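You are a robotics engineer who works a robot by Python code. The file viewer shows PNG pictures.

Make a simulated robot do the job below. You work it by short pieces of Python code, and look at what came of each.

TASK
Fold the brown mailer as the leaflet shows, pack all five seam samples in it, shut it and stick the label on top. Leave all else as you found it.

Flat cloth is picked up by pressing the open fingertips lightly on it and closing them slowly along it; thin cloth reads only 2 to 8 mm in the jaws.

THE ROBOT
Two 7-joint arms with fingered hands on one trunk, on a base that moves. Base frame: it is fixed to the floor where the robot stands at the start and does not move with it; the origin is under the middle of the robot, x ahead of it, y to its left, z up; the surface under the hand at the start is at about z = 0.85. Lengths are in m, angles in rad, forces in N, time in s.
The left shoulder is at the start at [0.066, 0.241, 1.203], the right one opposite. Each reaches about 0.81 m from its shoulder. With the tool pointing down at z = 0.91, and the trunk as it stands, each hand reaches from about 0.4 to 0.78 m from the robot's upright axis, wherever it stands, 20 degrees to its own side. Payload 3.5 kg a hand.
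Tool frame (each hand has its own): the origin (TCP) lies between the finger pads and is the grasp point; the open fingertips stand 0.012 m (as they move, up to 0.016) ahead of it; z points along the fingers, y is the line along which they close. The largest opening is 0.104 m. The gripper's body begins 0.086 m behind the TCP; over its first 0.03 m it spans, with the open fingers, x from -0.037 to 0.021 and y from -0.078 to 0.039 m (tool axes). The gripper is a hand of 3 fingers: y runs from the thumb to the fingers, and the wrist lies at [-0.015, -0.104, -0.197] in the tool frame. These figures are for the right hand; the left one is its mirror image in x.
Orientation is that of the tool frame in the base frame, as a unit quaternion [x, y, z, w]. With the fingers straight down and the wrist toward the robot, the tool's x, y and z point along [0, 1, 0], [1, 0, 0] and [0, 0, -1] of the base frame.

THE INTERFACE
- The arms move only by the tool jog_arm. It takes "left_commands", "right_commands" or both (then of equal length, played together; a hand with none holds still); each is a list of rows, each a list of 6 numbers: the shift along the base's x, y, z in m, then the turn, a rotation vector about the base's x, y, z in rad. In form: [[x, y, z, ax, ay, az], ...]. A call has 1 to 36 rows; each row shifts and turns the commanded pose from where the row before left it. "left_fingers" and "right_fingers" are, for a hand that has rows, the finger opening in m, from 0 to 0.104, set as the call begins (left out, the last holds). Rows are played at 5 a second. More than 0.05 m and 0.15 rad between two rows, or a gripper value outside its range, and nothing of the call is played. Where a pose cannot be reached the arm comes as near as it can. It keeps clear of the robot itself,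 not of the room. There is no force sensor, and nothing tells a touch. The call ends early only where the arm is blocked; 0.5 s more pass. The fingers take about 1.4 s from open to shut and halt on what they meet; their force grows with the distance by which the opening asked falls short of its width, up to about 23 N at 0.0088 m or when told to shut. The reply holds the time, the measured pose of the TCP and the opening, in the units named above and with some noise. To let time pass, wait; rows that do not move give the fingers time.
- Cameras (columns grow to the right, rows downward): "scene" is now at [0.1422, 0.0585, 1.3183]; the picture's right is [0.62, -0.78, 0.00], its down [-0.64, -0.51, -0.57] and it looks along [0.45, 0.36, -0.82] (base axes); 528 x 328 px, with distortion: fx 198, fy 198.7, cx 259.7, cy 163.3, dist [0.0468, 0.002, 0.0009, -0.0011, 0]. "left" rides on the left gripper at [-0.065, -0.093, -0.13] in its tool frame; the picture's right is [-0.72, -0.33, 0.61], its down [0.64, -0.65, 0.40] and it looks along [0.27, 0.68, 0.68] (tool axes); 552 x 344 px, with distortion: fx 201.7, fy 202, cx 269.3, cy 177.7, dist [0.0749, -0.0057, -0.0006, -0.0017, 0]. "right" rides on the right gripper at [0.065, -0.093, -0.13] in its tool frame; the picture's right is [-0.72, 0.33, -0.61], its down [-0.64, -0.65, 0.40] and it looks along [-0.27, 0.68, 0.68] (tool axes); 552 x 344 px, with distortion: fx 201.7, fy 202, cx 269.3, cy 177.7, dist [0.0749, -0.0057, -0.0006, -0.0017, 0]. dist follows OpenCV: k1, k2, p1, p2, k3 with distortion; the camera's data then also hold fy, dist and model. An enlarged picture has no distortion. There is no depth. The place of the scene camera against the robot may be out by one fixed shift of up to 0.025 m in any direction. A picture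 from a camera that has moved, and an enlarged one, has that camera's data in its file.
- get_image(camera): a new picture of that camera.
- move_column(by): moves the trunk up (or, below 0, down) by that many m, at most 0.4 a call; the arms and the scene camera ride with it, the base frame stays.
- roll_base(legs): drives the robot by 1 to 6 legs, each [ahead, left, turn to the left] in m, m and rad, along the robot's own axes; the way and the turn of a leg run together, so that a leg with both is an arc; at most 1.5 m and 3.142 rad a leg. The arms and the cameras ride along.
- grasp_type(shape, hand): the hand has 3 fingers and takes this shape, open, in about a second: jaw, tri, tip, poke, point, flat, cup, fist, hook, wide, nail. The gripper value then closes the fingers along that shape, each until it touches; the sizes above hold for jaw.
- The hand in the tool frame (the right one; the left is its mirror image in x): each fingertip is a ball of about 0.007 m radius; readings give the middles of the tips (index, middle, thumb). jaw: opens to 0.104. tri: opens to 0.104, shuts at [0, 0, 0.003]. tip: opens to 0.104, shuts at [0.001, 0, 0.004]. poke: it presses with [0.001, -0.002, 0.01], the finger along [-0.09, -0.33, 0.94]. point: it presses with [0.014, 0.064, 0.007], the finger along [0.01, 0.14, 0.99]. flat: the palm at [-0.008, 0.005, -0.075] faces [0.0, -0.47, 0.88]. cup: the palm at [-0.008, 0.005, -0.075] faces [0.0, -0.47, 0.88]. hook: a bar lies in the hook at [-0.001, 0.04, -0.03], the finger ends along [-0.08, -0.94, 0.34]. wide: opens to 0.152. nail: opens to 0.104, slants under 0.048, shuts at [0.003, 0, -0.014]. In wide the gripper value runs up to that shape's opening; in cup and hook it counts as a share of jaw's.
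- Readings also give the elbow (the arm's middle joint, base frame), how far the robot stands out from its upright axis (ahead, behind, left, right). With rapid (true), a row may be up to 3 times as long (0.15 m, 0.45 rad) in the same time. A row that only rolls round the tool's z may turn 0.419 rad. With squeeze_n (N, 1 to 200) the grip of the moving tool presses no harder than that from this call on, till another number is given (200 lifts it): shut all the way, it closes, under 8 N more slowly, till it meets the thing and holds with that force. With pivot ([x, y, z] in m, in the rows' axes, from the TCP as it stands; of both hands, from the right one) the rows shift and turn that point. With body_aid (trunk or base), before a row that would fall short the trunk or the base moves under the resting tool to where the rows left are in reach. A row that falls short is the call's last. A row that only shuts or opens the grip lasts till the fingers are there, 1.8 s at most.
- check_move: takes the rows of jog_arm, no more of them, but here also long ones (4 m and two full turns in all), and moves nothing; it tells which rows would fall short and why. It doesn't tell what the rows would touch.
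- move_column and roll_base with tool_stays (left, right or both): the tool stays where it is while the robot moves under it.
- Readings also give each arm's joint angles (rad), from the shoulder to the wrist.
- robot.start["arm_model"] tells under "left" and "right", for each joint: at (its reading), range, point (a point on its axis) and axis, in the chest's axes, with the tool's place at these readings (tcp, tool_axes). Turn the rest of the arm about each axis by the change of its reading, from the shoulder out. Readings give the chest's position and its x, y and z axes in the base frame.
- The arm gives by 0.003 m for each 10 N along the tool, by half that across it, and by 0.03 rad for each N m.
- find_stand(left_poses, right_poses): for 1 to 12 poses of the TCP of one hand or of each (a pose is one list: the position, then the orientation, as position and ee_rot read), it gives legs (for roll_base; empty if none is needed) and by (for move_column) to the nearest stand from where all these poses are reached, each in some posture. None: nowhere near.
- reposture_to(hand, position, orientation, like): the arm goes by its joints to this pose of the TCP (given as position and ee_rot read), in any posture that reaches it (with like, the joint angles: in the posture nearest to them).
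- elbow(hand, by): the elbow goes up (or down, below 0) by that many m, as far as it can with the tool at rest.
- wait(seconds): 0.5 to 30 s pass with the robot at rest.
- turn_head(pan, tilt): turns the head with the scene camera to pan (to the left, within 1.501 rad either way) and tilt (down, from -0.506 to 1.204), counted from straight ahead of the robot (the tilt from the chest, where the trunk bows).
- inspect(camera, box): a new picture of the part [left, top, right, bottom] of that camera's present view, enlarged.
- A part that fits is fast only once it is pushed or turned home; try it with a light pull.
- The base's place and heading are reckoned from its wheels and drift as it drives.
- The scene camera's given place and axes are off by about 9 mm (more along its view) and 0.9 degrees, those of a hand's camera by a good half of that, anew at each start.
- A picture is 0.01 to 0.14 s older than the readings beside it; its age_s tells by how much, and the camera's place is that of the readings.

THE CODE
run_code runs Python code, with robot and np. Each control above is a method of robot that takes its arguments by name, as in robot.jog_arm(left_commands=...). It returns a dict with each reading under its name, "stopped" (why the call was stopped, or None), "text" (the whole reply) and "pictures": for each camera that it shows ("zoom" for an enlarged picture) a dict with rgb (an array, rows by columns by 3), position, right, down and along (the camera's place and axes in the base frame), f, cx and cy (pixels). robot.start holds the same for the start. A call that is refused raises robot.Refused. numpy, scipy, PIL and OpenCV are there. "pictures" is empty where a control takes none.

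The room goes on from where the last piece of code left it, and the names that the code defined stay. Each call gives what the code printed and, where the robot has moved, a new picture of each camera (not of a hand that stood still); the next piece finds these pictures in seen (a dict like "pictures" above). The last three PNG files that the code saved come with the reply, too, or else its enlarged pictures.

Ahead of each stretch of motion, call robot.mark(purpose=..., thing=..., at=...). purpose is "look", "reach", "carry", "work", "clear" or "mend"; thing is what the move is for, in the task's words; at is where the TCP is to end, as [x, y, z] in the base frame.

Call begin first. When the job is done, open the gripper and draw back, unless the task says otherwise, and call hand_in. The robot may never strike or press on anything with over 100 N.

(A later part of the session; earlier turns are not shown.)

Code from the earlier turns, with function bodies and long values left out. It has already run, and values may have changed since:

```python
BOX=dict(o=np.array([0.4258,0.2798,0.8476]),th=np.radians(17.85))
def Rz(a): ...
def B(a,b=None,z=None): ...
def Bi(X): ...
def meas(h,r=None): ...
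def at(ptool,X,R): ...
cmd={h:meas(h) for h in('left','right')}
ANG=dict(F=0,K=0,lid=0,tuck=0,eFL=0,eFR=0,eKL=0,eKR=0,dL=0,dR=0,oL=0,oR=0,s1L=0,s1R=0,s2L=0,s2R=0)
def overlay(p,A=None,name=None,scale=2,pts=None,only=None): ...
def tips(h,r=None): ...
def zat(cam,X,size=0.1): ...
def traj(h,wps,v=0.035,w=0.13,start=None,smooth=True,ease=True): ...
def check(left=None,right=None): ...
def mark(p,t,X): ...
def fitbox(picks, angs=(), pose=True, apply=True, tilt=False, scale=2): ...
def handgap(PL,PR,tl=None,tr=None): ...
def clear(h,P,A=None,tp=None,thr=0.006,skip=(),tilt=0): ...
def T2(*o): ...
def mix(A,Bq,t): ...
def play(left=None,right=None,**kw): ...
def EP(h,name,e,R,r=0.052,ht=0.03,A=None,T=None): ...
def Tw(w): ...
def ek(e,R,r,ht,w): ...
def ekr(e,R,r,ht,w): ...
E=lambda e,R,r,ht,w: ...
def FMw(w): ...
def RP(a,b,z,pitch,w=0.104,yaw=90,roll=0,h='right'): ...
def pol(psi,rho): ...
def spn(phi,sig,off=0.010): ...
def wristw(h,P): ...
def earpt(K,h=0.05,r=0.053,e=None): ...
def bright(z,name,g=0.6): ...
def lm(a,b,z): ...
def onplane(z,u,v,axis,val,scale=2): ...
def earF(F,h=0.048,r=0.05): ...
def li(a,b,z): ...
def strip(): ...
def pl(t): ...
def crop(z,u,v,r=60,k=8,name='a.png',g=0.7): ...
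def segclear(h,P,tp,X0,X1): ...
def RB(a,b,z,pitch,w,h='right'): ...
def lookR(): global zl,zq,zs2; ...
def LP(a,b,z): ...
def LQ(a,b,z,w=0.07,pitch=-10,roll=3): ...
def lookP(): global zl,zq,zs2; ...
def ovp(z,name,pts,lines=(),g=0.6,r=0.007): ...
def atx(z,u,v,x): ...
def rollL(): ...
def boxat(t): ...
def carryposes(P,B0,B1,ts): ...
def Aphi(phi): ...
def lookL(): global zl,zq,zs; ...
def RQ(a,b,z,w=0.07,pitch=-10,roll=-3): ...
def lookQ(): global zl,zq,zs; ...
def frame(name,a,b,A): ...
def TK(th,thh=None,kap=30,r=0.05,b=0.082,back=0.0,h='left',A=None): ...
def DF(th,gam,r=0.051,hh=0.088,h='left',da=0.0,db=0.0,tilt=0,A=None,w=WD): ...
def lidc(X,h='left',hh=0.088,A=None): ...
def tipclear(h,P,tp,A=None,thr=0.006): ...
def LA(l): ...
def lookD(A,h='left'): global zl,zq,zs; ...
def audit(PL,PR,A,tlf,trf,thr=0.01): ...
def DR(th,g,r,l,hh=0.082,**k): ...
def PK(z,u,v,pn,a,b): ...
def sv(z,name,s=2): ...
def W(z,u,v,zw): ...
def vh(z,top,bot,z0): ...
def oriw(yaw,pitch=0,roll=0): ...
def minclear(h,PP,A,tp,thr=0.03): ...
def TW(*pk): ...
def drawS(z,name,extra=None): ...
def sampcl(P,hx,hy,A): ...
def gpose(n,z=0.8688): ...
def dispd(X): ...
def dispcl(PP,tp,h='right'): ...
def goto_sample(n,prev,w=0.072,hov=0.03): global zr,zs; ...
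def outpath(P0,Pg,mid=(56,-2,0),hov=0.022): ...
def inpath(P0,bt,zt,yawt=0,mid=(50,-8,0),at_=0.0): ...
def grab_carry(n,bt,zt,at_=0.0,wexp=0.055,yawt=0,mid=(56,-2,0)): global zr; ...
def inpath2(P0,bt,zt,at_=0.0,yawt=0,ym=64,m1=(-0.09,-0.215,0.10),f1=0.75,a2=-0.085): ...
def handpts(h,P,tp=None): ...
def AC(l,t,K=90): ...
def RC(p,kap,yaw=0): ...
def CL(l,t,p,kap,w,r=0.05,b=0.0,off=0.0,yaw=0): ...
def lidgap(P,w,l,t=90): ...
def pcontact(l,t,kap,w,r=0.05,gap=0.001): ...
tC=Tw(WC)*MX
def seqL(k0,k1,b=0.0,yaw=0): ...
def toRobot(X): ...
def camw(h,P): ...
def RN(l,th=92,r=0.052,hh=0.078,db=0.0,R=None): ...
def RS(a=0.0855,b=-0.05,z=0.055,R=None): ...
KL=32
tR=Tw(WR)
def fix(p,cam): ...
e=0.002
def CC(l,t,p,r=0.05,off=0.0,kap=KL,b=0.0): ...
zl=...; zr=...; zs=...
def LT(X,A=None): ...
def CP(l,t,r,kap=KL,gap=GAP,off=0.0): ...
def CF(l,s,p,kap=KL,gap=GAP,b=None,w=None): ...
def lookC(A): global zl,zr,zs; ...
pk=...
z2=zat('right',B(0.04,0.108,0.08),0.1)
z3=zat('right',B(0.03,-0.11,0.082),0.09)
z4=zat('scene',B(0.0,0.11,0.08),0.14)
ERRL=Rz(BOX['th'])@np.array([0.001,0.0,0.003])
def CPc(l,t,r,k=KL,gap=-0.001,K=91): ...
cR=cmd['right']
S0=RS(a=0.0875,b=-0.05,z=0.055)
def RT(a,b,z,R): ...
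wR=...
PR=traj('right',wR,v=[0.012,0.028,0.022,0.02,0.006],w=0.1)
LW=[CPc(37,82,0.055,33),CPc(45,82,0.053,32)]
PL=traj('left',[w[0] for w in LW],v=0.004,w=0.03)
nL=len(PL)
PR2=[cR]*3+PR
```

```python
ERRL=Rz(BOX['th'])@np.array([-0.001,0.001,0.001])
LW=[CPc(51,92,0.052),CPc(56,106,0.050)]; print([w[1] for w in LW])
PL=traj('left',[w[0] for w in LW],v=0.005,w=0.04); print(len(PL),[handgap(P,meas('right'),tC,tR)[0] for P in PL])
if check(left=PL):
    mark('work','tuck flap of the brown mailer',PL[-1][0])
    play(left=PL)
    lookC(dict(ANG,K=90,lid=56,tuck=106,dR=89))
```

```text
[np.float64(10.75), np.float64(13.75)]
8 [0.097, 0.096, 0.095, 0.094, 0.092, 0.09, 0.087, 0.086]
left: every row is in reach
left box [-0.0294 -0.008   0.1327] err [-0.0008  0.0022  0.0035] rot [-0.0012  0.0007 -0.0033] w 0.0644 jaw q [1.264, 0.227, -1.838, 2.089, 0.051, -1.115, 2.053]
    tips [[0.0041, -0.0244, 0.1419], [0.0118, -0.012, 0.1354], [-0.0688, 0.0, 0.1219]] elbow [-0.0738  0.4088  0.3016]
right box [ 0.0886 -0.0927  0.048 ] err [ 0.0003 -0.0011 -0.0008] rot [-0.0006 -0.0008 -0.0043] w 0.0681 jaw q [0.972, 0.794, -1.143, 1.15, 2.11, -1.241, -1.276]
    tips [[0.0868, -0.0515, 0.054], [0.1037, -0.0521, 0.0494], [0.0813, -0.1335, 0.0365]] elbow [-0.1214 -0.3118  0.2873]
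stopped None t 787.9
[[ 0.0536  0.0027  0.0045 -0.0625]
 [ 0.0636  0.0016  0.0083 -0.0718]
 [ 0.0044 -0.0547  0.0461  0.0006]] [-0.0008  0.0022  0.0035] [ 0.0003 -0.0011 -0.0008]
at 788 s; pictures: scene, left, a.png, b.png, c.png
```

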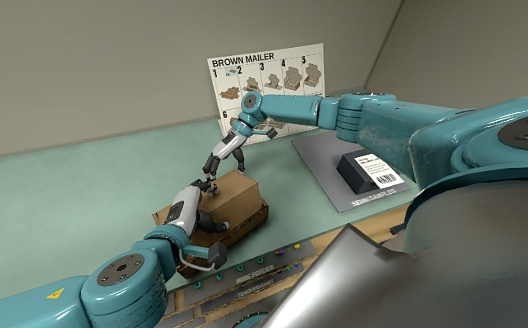

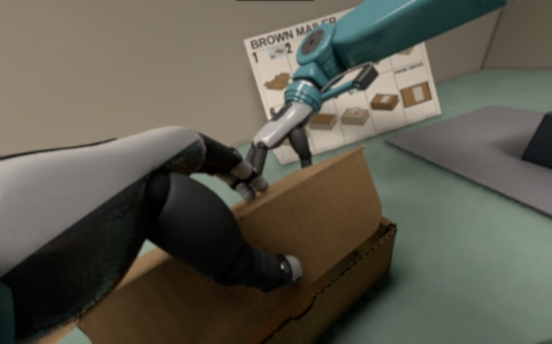

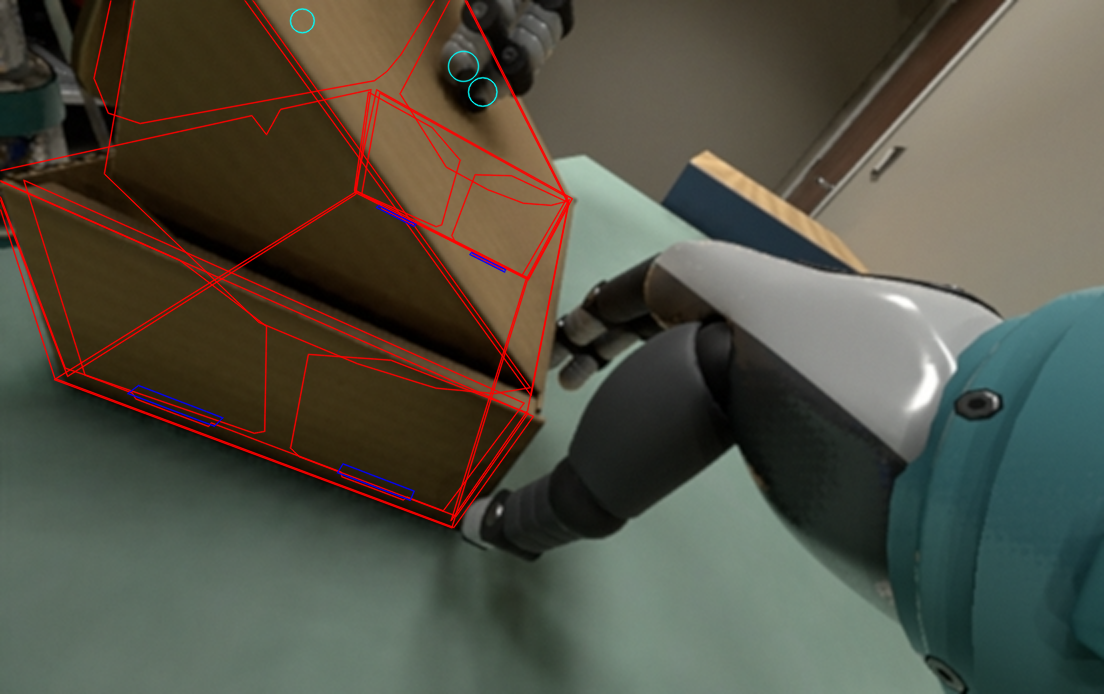

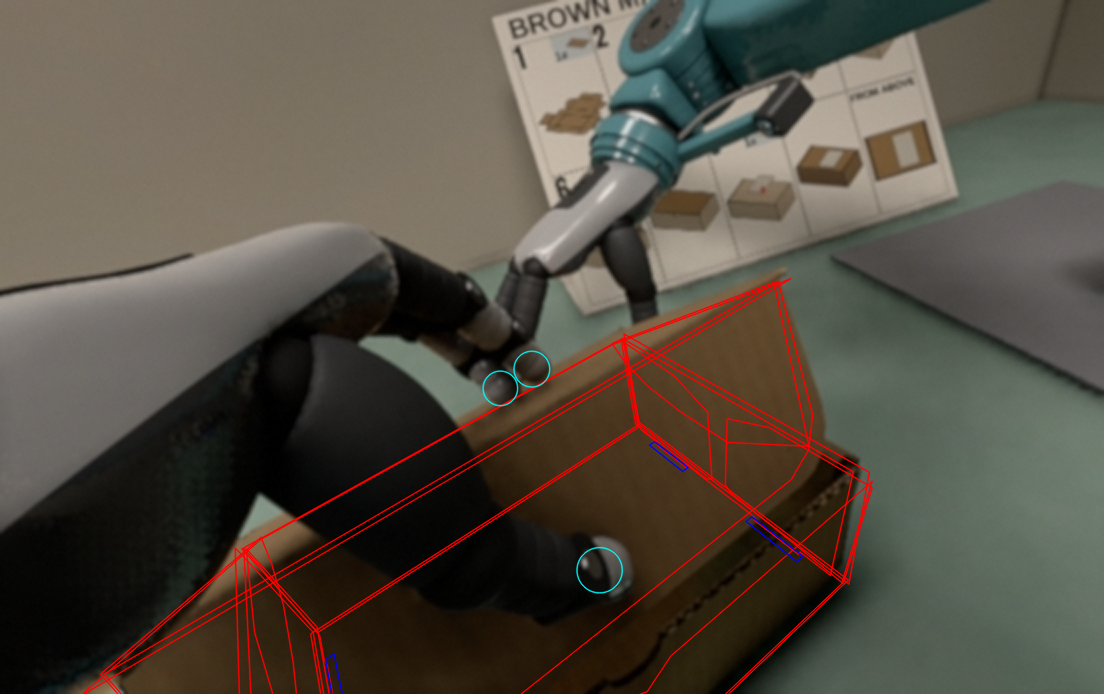

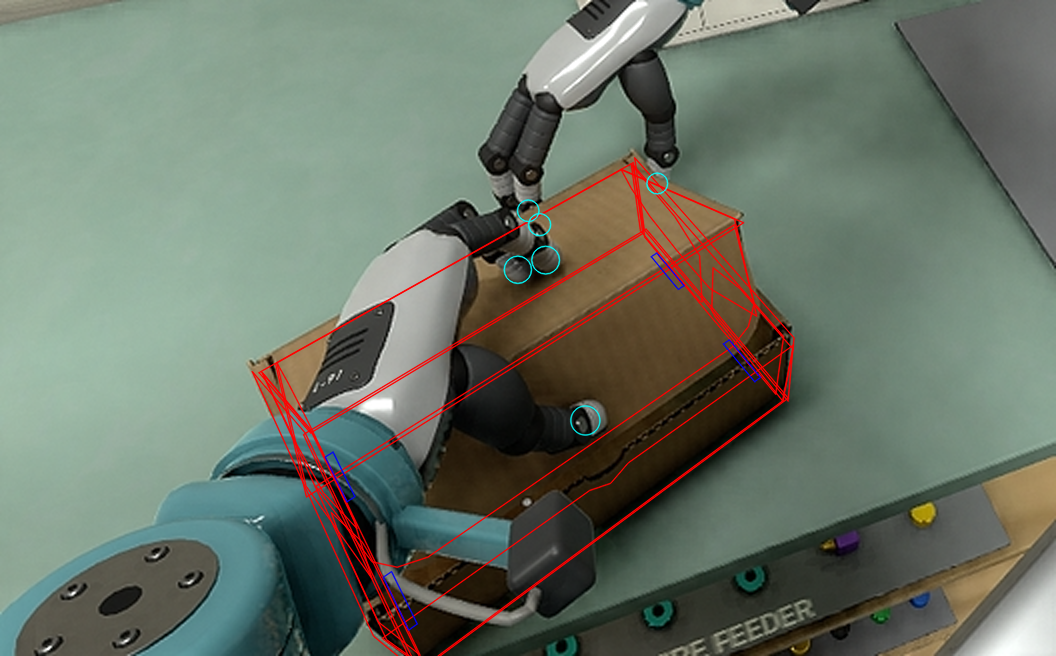

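```python
z1=zat('left',B(-0.06,-0.06,0.10),0.22); bright(z1,'a.png',0.6)
z2=zat('scene',B(-0.06,-0.05,0.10),0.22); bright(z2,'b.png',0.6)
z3=zat('right',B(-0.06,-0.10,0.09),0.16); bright(z3,'c.png',0.55)
```

```text
at 788 s; pictures: a.png, b.png, c.png
```

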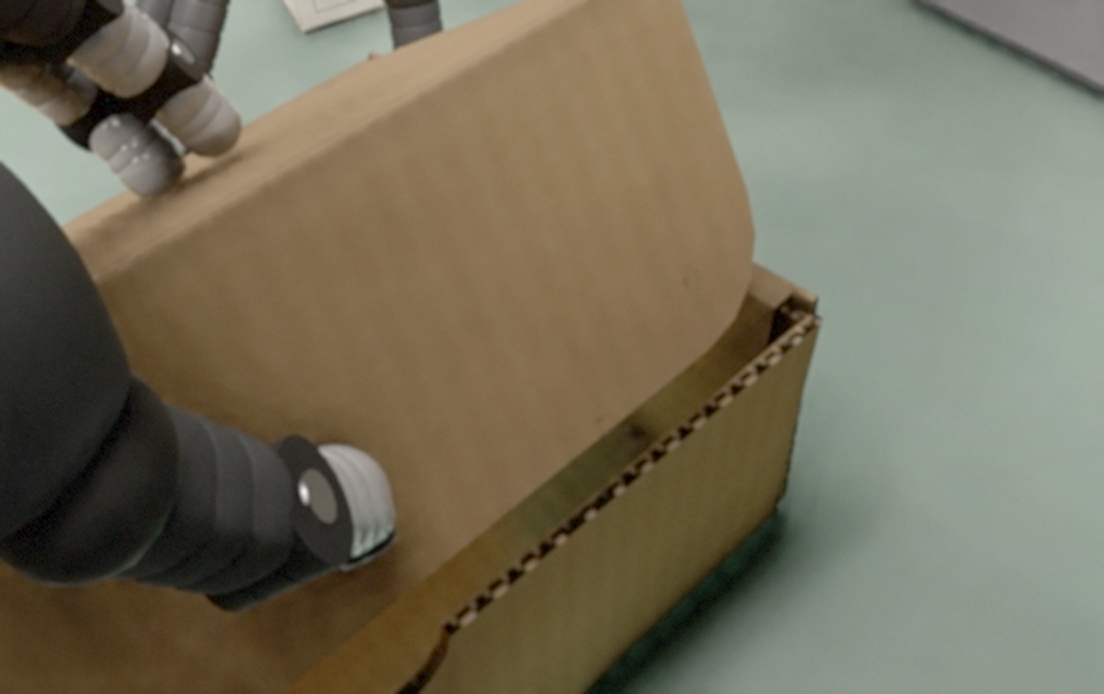

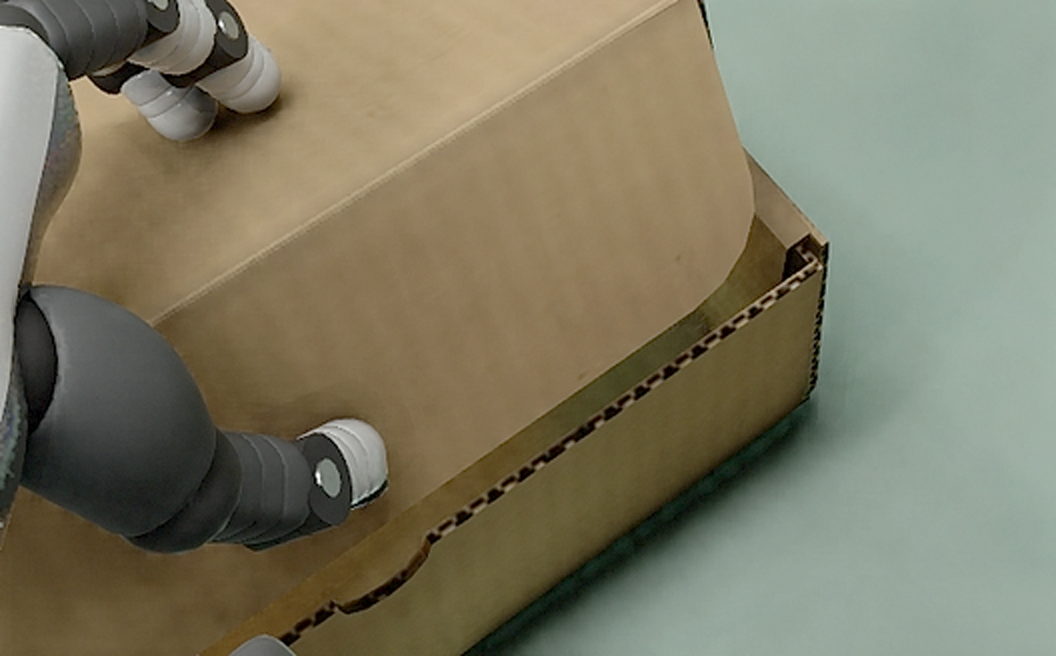

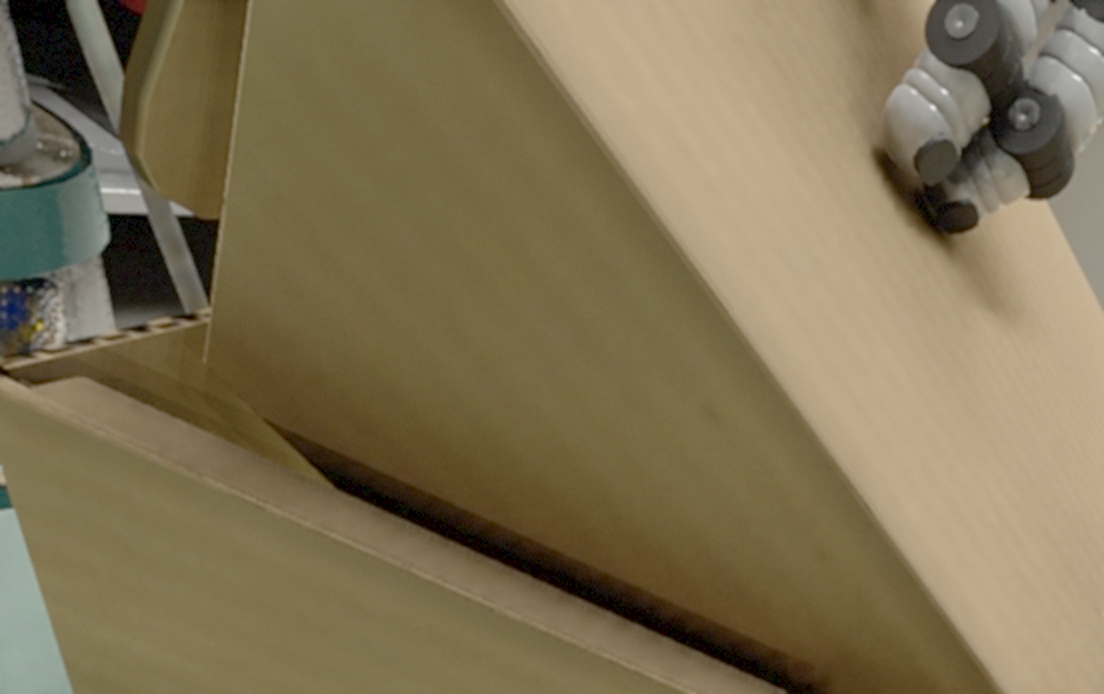

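```python
ANG.update(K=90,lid=57,tuck=101,dR=89)
pk=[PK(z1,708,352,'tuck',0.3738+e,-0.0841),PK(z2,700,304,'tuck',0.3738+e,-0.0841),PK(z3,200,217,'tuck',0.3738+e,-0.0841),PK(z1,819,320,'F',-0.1538-e,-0.1152),PK(z2,821,264,'F',-0.1538-e,-0.1152),PK(z2,828,245,'oR',-0.0776,-0.1968-e),PK(z2,812,398,'oR',-0.0776,-0.1187),
    PK(z3,205,360,'dR',0.271+e,-0.1751),PK(zr,542,423,'oR',0.0776,-0.1968-e),PK(zl,786,271,'lid',0.3021+e,-0.1068),PK(zs,741,214,'lid',0.3021+e,-0.1068),PK(zs,366,607,'oL',-0.0776,0.1968+e),PK(zs,250,364,'oL',0.0776,0.1968+e),PK(zs,632,153,'oR',0.0776,-0.1968-e),PK(zr,538,408,'K',0.1538+e,-0.1152)]
fitbox(pk,angs=('lid','tuck','K','F')); print(BOX)
print('tuck tip',T2((z1,708,352),(z2,700,304),(z3,200,217)))
print('wall end',T2((z1,819,320),(z2,821,264)),'notch',T2((z1,447,632),(z2,430,543)))
print('lid corner',T2((zl,786,271),(zs,741,214)))
print('hinge',onplane(zr,538,408,1,-0.1152), 'flap corner',onplane(z3,205,360,1,-0.109))
print(LT(tips('left')))
```

```text
move [ 0.0055 -0.0012] turn -0.49  {'lid': 55.2, 'tuck': 98.7, 'K': 90.7, 'F': 86.9} res mm [2.1 0.7 1.8 0.3 0.1 1.4 1.7 0.7 1.8 0.4 1.3 5.3 3.1 2.3 2.1]
{'o': array([0.3871, 0.1342, 0.8514]), 'th': np.float64(0.26907314197116483)}
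tuck tip (array([-0.0782, -0.0835,  0.094 ]), [0.0016, 0.0007, 0.002])
wall end (array([-0.0796, -0.1156,  0.0791]), [0.0001, 0.0001]) notch (array([-0.0801, -0.0119,  0.0779]), [0.0004, 0.0004])
lid corner (array([-0.0481, -0.1077,  0.1615]), [0.0003, 0.0003])
hinge [ 0.0734 -0.1152  0.0825] flap corner [-0.0585 -0.109   0.0899]
[[ 0.0499 -0.0001 -0.0003 -0.0586]
 [ 0.0599 -0.0012  0.0023 -0.0682]
 [ 0.0007 -0.0577  0.0492 -0.0013]]
at 788 s; pictures: none, as the robot has not moved
```

```python
ERRL=Rz(BOX['th'])@np.array([-0.001,0.002,0.0025])
LW=[CPc(57,105,0.049),CPc(59.5,106,0.048)]; print([w[1] for w in LW],[(Bi(w[0][0])-Bi(cmd['left'][0])).round(4) for w in LW])
PL=traj('left',[w[0] for w in LW],v=0.003,w=0.03); print(len(PL))
if check(left=PL):
    mark('work','tuck flap of the brown mailer',PL[-1][0])
    play(left=PL)
    A=dict(ANG,K=90,lid=59.5,tuck=106)
    z1=zat('left',B(-0.06,-0.06,0.10),0.22); bright(z1,'a.png',0.6)
    z2=zat('scene',B(-0.06,-0.05,0.10),0.22); bright(z2,'b.png',0.6)
    z3=zat('right',B(-0.06,-0.10,0.09),0.16); bright(z3,'c.png',0.55); print(LT(tips('left'),A))
```

```text
[np.float64(14.0), np.float64(15.5)] [array([ 0.0043, -0.0019, -0.0025]), array([ 0.0035, -0.0018, -0.0073])]
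5
left: every row is in reach
left box [-0.0318 -0.0097  0.1245] err [-0.0012  0.0015  0.0026] rot [ 0.0036 -0.0015  0.0002] w 0.0645 jaw q [1.239, 0.227, -1.848, 2.063, -0.007, -1.096, 2.049]
    tips [[0.0015, -0.0259, 0.1348], [0.0081, -0.0132, 0.1272], [-0.0708, -0.0018, 0.1124]] elbow [-0.0849  0.4126  0.2969]
right box [ 0.0842 -0.0909  0.0483] err [ 0.0006 -0.0012 -0.0005] rot [ 0.0033 -0.0015 -0.0049] w 0.0701 jaw q [0.972, 0.794, -1.141, 1.15, 2.112, -1.239, -1.276]
    tips [[0.0836, -0.049, 0.055], [0.099, -0.0501, 0.0499], [0.0773, -0.1317, 0.0366]] elbow [-0.1243 -0.3116  0.2873]
stopped None t 789.3
[[ 0.0558  0.001   0.0067 -0.0641]
 [ 0.0654 -0.0023  0.0125 -0.0724]
 [ 0.0049 -0.055   0.0466  0.0002]]
at 789 s; pictures: scene, left, a.png, b.png, c.png
```

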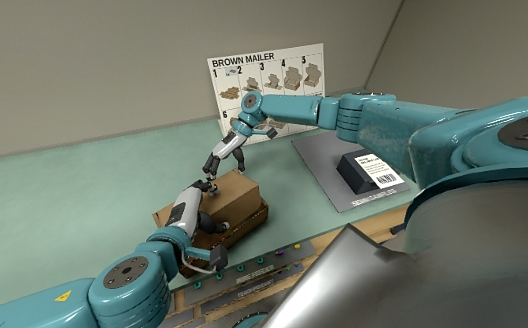

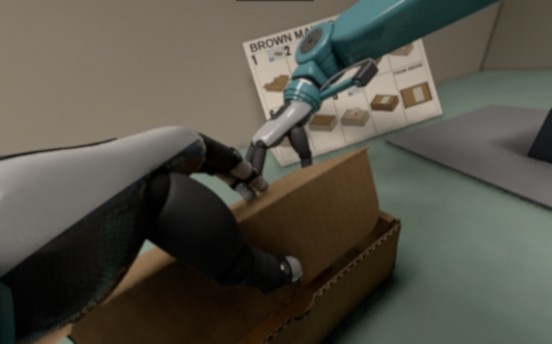

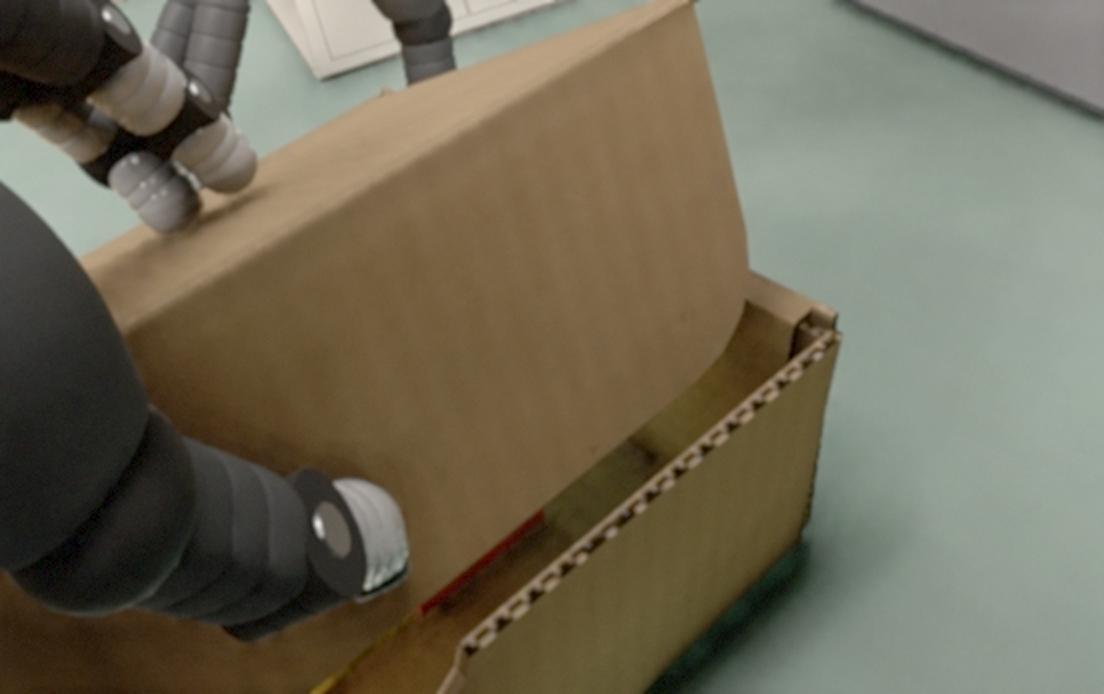

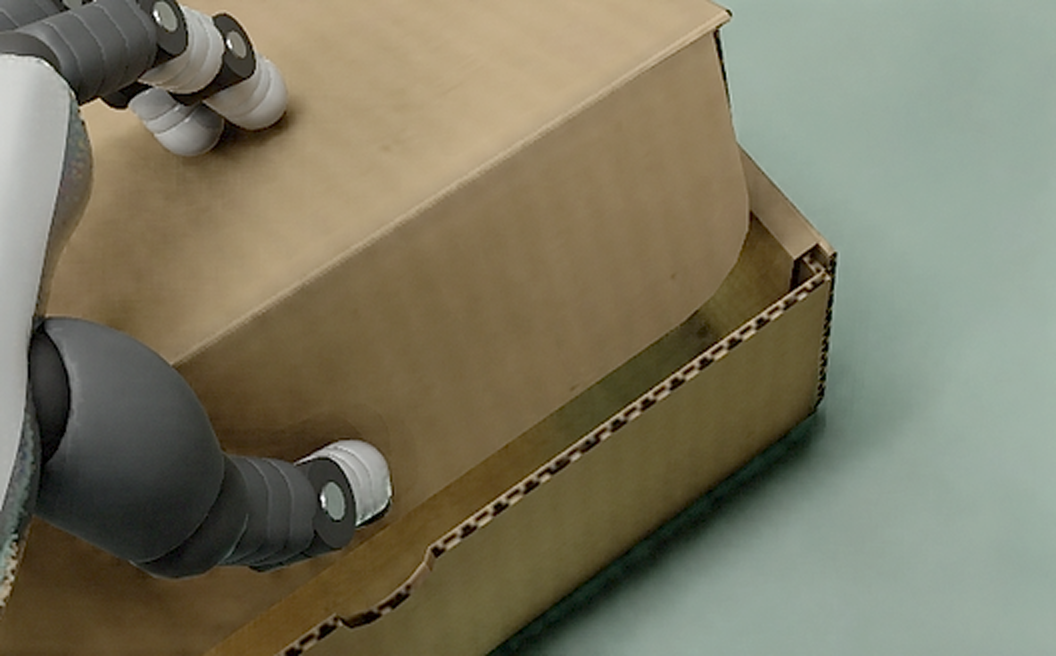

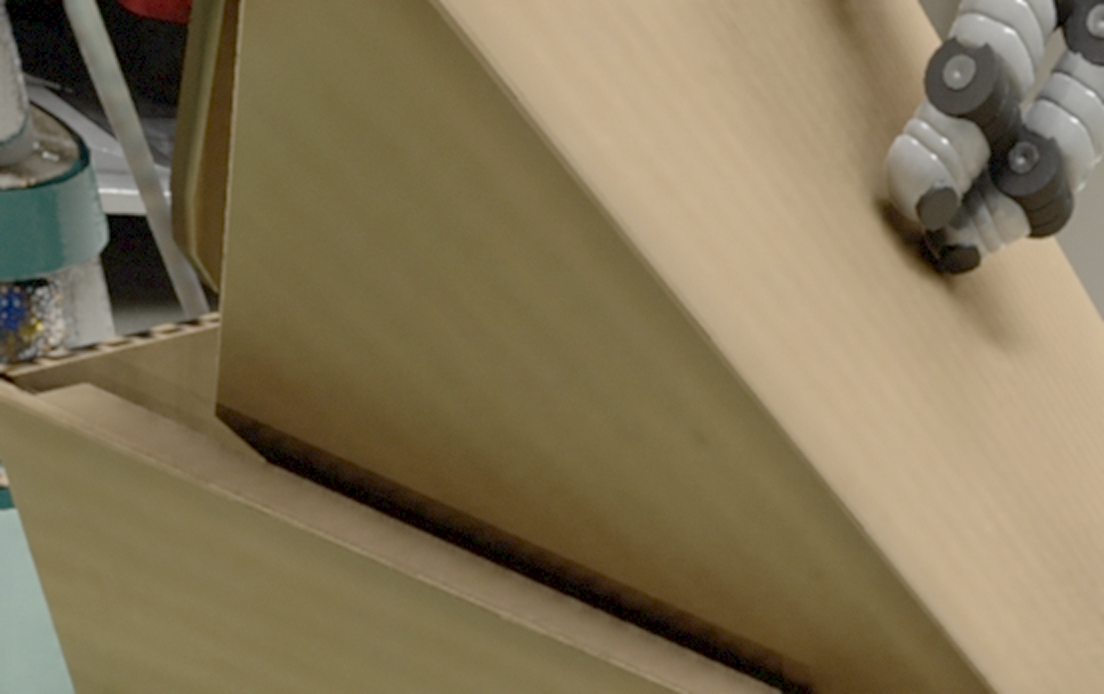

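```python
tp_=T2((z1,696,381),(z2,696,312)); wl=T2((z1,839,337),(z2,827,274)); print(tp_,wl,T2((z1,692,1),(z2,729,12)))
if tp_[0][0]-wl[0][0]>0.005:
    LW=[CPc(63,105.5,0.047),CPc(66.5,104,0.046)]; print([w[1] for w in LW],[clear('left',w[0],AC(66,104),tC,0.008) for w in LW])
    PL=traj('left',[w[0] for w in LW],v=0.004,w=0.04); print(len(PL))
    if check(left=PL):
        mark('work','lid of the brown mailer',PL[-1][0])
        play(left=PL)
        A=dict(ANG,K=90,lid=66.5,tuck=104)
        z1=zat('left',B(-0.06,-0.05,0.09),0.24); bright(z1,'a.png',0.6)
        z2=zat('scene',B(-0.06,-0.0,0.10),0.32); bright(z2,'b.png',0.6)
        z3=zat('right',B(-0.06,-0.10,0.09),0.16); bright(z3,'c.png',0.55); print(LT(tips('left'),A))
```

```text
(array([-0.0665, -0.0879,  0.0766]), [0.0003, 0.0003]) (array([-0.0781, -0.1162,  0.0785]), [0.0005, 0.0005]) (array([-0.0475, -0.1104,  0.1505]), [0.0006, 0.0006])
[np.float64(18.0), np.float64(20.75)] [{'thumb/tuck': 0.004, 'thumb/lid': 0.006, 'thenar/lid': 0.008, 'thenar/tuck': 0.008}, {'thumb/tuck': 0.005, 'thenar/lid': 0.005, 'thenar/tuck': 0.006}]
5
left: every row is in reach
left box [-0.0356 -0.0086  0.1133] err [0.0003 0.0023 0.0035] rot [ 0.0045 -0.0069  0.0017] w 0.0651 jaw q [1.159, 0.232, -1.885, 2.047, -0.204, -1.112, 2.066]
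    tips [[-0.0034, -0.0245, 0.1271], [0.0054, -0.0121, 0.1205], [-0.074, -0.0009, 0.096]] elbow [-0.0978  0.4147  0.275 ]
right box [ 0.0843 -0.0907  0.0482] err [ 0.0007 -0.001  -0.0006] rot [ 0.0031 -0.0013 -0.0069] w 0.0701 jaw q [0.972, 0.794, -1.141, 1.152, 2.11, -1.239, -1.276]
    tips [[0.0834, -0.0483, 0.0538], [0.0991, -0.0499, 0.0498], [0.0773, -0.1315, 0.0365]] elbow [-0.1243 -0.3116  0.2873]
stopped None t 790.8
[[ 0.0561  0.0031  0.0028 -0.0652]
 [ 0.0669  0.0006  0.0079 -0.075 ]
 [ 0.0038 -0.0535  0.0451 -0.0007]]
at 791 s; pictures: scene, left, a.png, b.png, c.png
```

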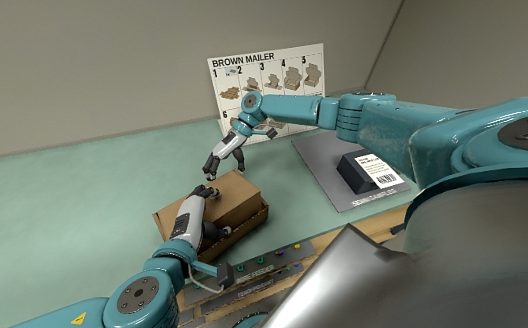

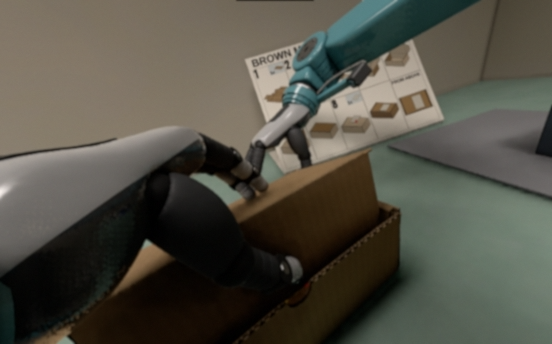

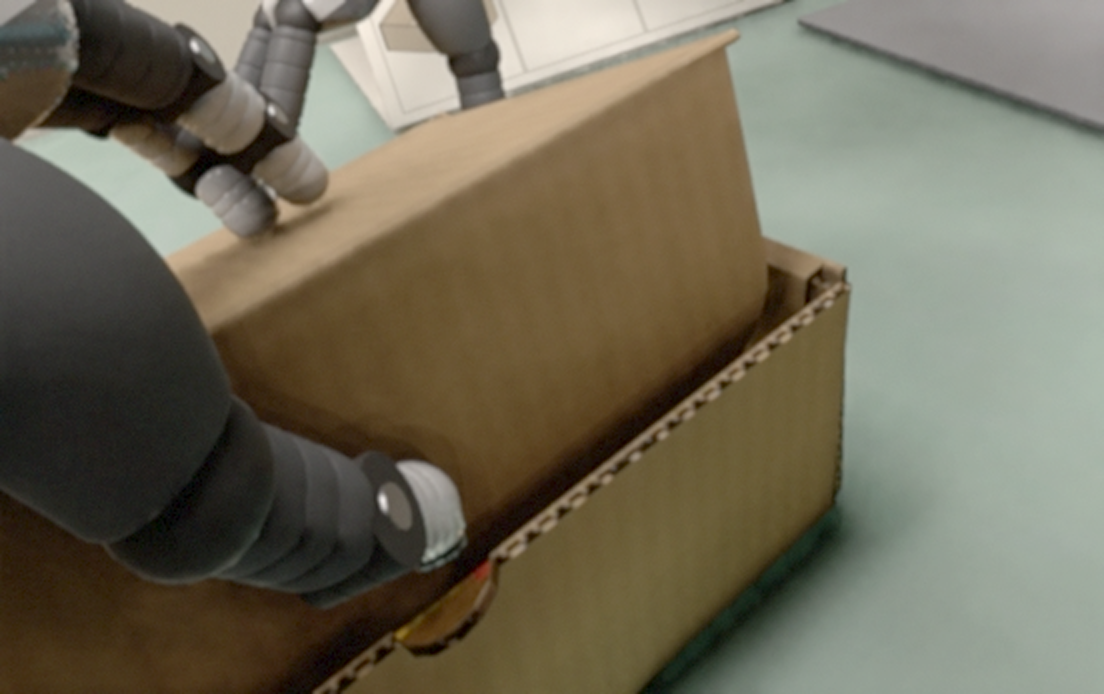

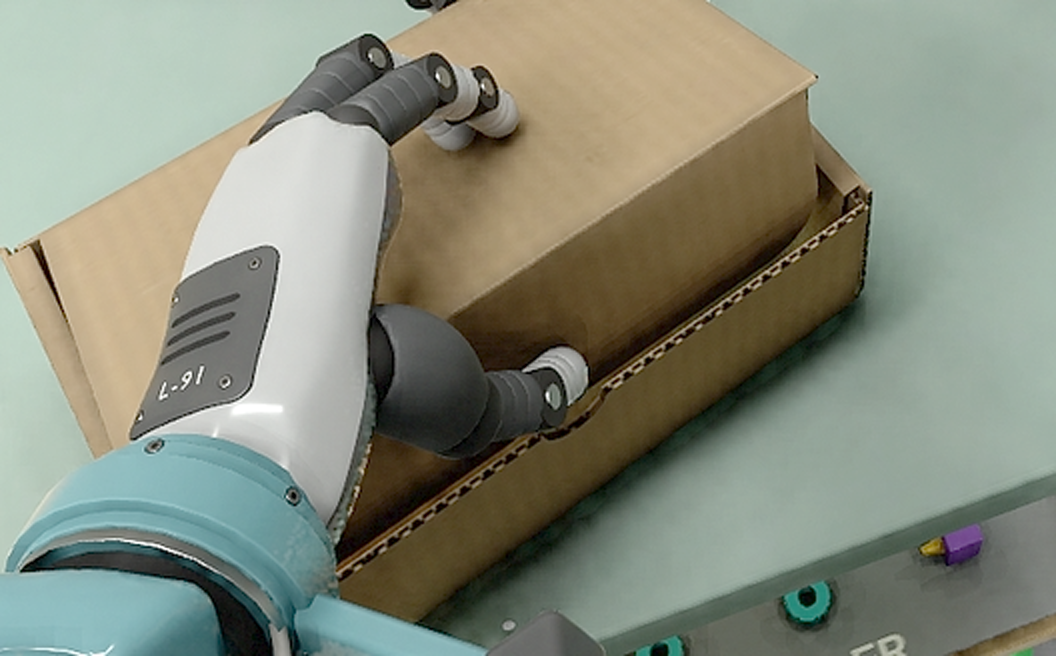

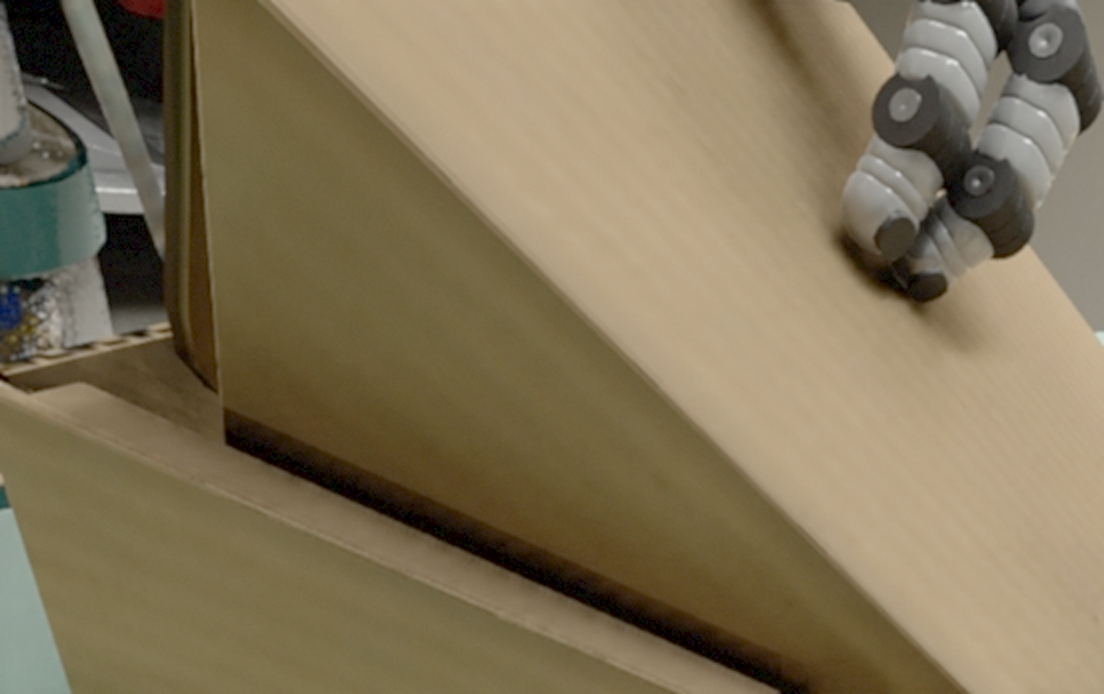

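```python
def CFc(l,s,p,dz=0.0):
    P=CF(l,s,p,KL,gap=-0.001,b=-0.012); return (P[0]-Rz(BOX['th'])@np.array([0,0.002,0.003+dz]),P[1])
pl=[(72,0.067,14,0.0005),(80,0.069,4.5,0.001),(86,0.071,-2,0.0015)]
LW=[CFc(*q) for q in pl]
for P,q in zip(LW,pl): print(Bi((P[1]@tC.T).T+P[0]).round(4).tolist(),clear('left',P,AC(q[0],92),tC,0.008),handgap(P,meas('right'),tC,tR))
PL=traj('left',LW,v=0.006,w=0.05); print(len(PL))
if check(left=PL):
    mark('work','lid of the brown mailer',PL[-1][0])
    play(left=PL)
    A=dict(ANG,K=90,lid=86,tuck=92)
    z1=zat('left',B(-0.04,-0.05,0.09),0.28); bright(z1,'a.png',0.6)
    z2=zat('scene',B(-0.02,-0.0,0.08),0.36); bright(z2,'b.png',0.7)
    z3=zat('right',B(-0.02,-0.10,0.08),0.22); overlay(z3,name='c.png',A=A); print(LT(tips('left'),A))
```

```text
[[-0.0044, -0.0274, 0.1172], [0.0015, -0.014, 0.1084], [-0.0816, -0.0006, 0.0949]] {'thumb/tuck': 0.006} (0.085, 'finger', 'knuckle')
[[-0.0047, -0.0277, 0.1058], [-0.0002, -0.014, 0.0968], [-0.0844, -0.0003, 0.0973]] {} (0.082, 'finger', 'knuckle')
[[-0.0034, -0.028, 0.097], [0.0, -0.014, 0.088], [-0.0835, -0.0005, 0.0981]] {} (0.078, 'finger', 'knuckle')
9
left: every row is in reach
left box [-0.0422 -0.0086  0.1012] err [-0.0001  0.0016  0.0025] rot [ 0.     -0.0104 -0.0027] w 0.068 jaw q [1.311, 0.195, -1.824, 1.974, 0.401, -0.991, 1.998]
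    tips [[-0.0028, -0.0268, 0.0994], [-0.001, -0.0125, 0.091], [-0.0846, 0.0014, 0.0994]] elbow [-0.0718  0.4027  0.3173]
right box [ 0.0839 -0.0907  0.0478] err [ 0.0003 -0.001  -0.001 ] rot [-0.0003 -0.001  -0.0024] w 0.0678 jaw q [0.972, 0.796, -1.141, 1.154, 2.11, -1.239, -1.274]
    tips [[0.0823, -0.0494, 0.0541], [0.0985, -0.0498, 0.0492], [0.077, -0.1315, 0.0363]] elbow [-0.1243 -0.3116  0.2873]
stopped None t 793.0
[[ 0.0677  0.0056 -0.0113 -0.0762]
 [ 0.0701 -0.0026 -0.003  -0.0783]
 [-0.0139 -0.     -0.0084  0.0056]]
at 793 s; pictures: scene, left, a.png, b.png, c.png
```

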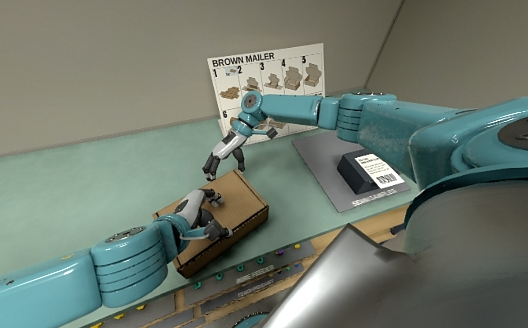

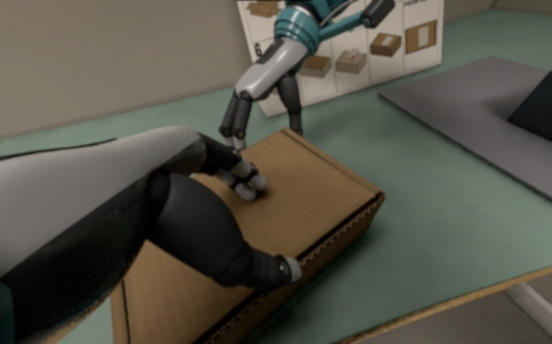

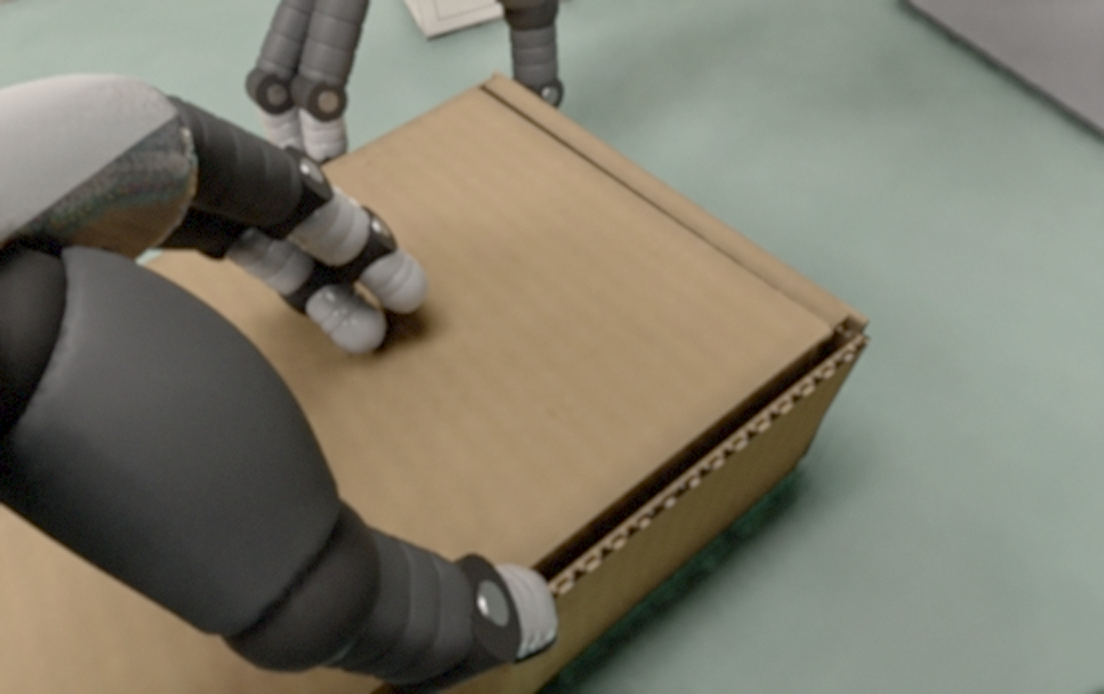

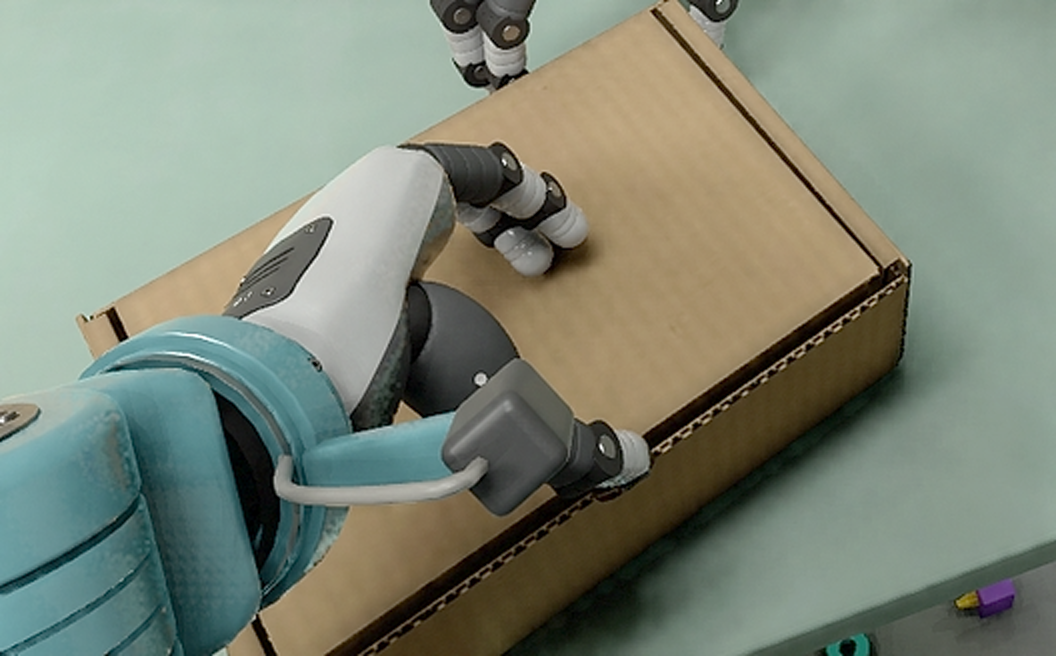

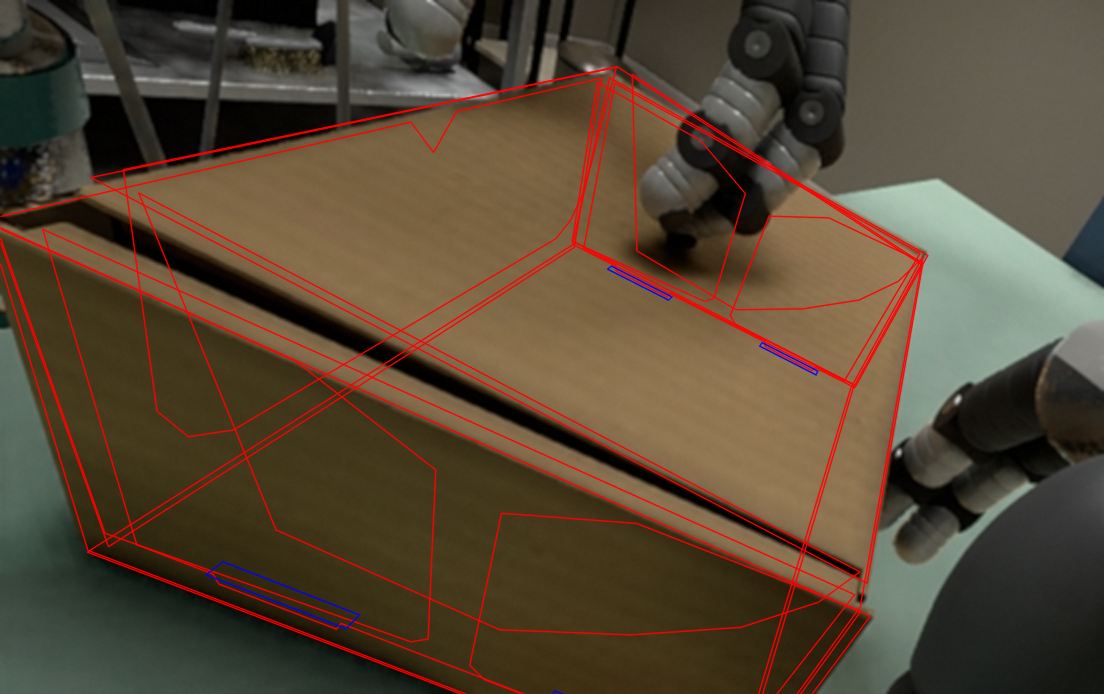

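```python
P=CFc(91.5,0.072,-5,0.002); print((Bi(P[0])-Bi(cmd['left'][0])).round(4))
mark('work','lid of the brown mailer',P[0])
play(left=traj('left',[P],v=0.003,w=0.03))
z3=zat('right',B(-0.02,-0.10,0.08),0.22); overlay(z3,name='a.png',A=dict(ANG,K=90,lid=90,tuck=90))
SL=zat('scene',np.array([0.34,-0.35,0.93]),0.2); sv(SL,'b.png')
zf=zat('left',np.array([0.66,-0.27,0.93]),0.25); sv(zf,'c.png')
```

```text
[ 0.0008 -0.0002 -0.0057]
left box [-0.0401 -0.0088  0.0975] err [0.0012 0.0016 0.0045] rot [-0.0064 -0.016  -0.0038] w 0.0685 jaw q [1.319, 0.194, -1.819, 1.939, 0.471, -0.956, 1.972]
    tips [[-0.0009, -0.027, 0.0938], [0.0012, -0.0125, 0.086], [-0.0826, 0.0013, 0.0977]] elbow [-0.074   0.4009  0.3205]
right box [ 0.0837 -0.0905  0.0482] err [ 0.0001 -0.0008 -0.0006] rot [-0.0003 -0.001  -0.0024] w 0.0685 jaw q [0.972, 0.796, -1.141, 1.154, 2.11, -1.241, -1.274]
    tips [[0.0831, -0.0491, 0.0546], [0.0984, -0.0497, 0.0496], [0.0769, -0.1314, 0.0367]] elbow [-0.1243 -0.3116  0.2873]
stopped None t 793.8
at 794 s; pictures: scene, left, a.png, b.png, c.png
```

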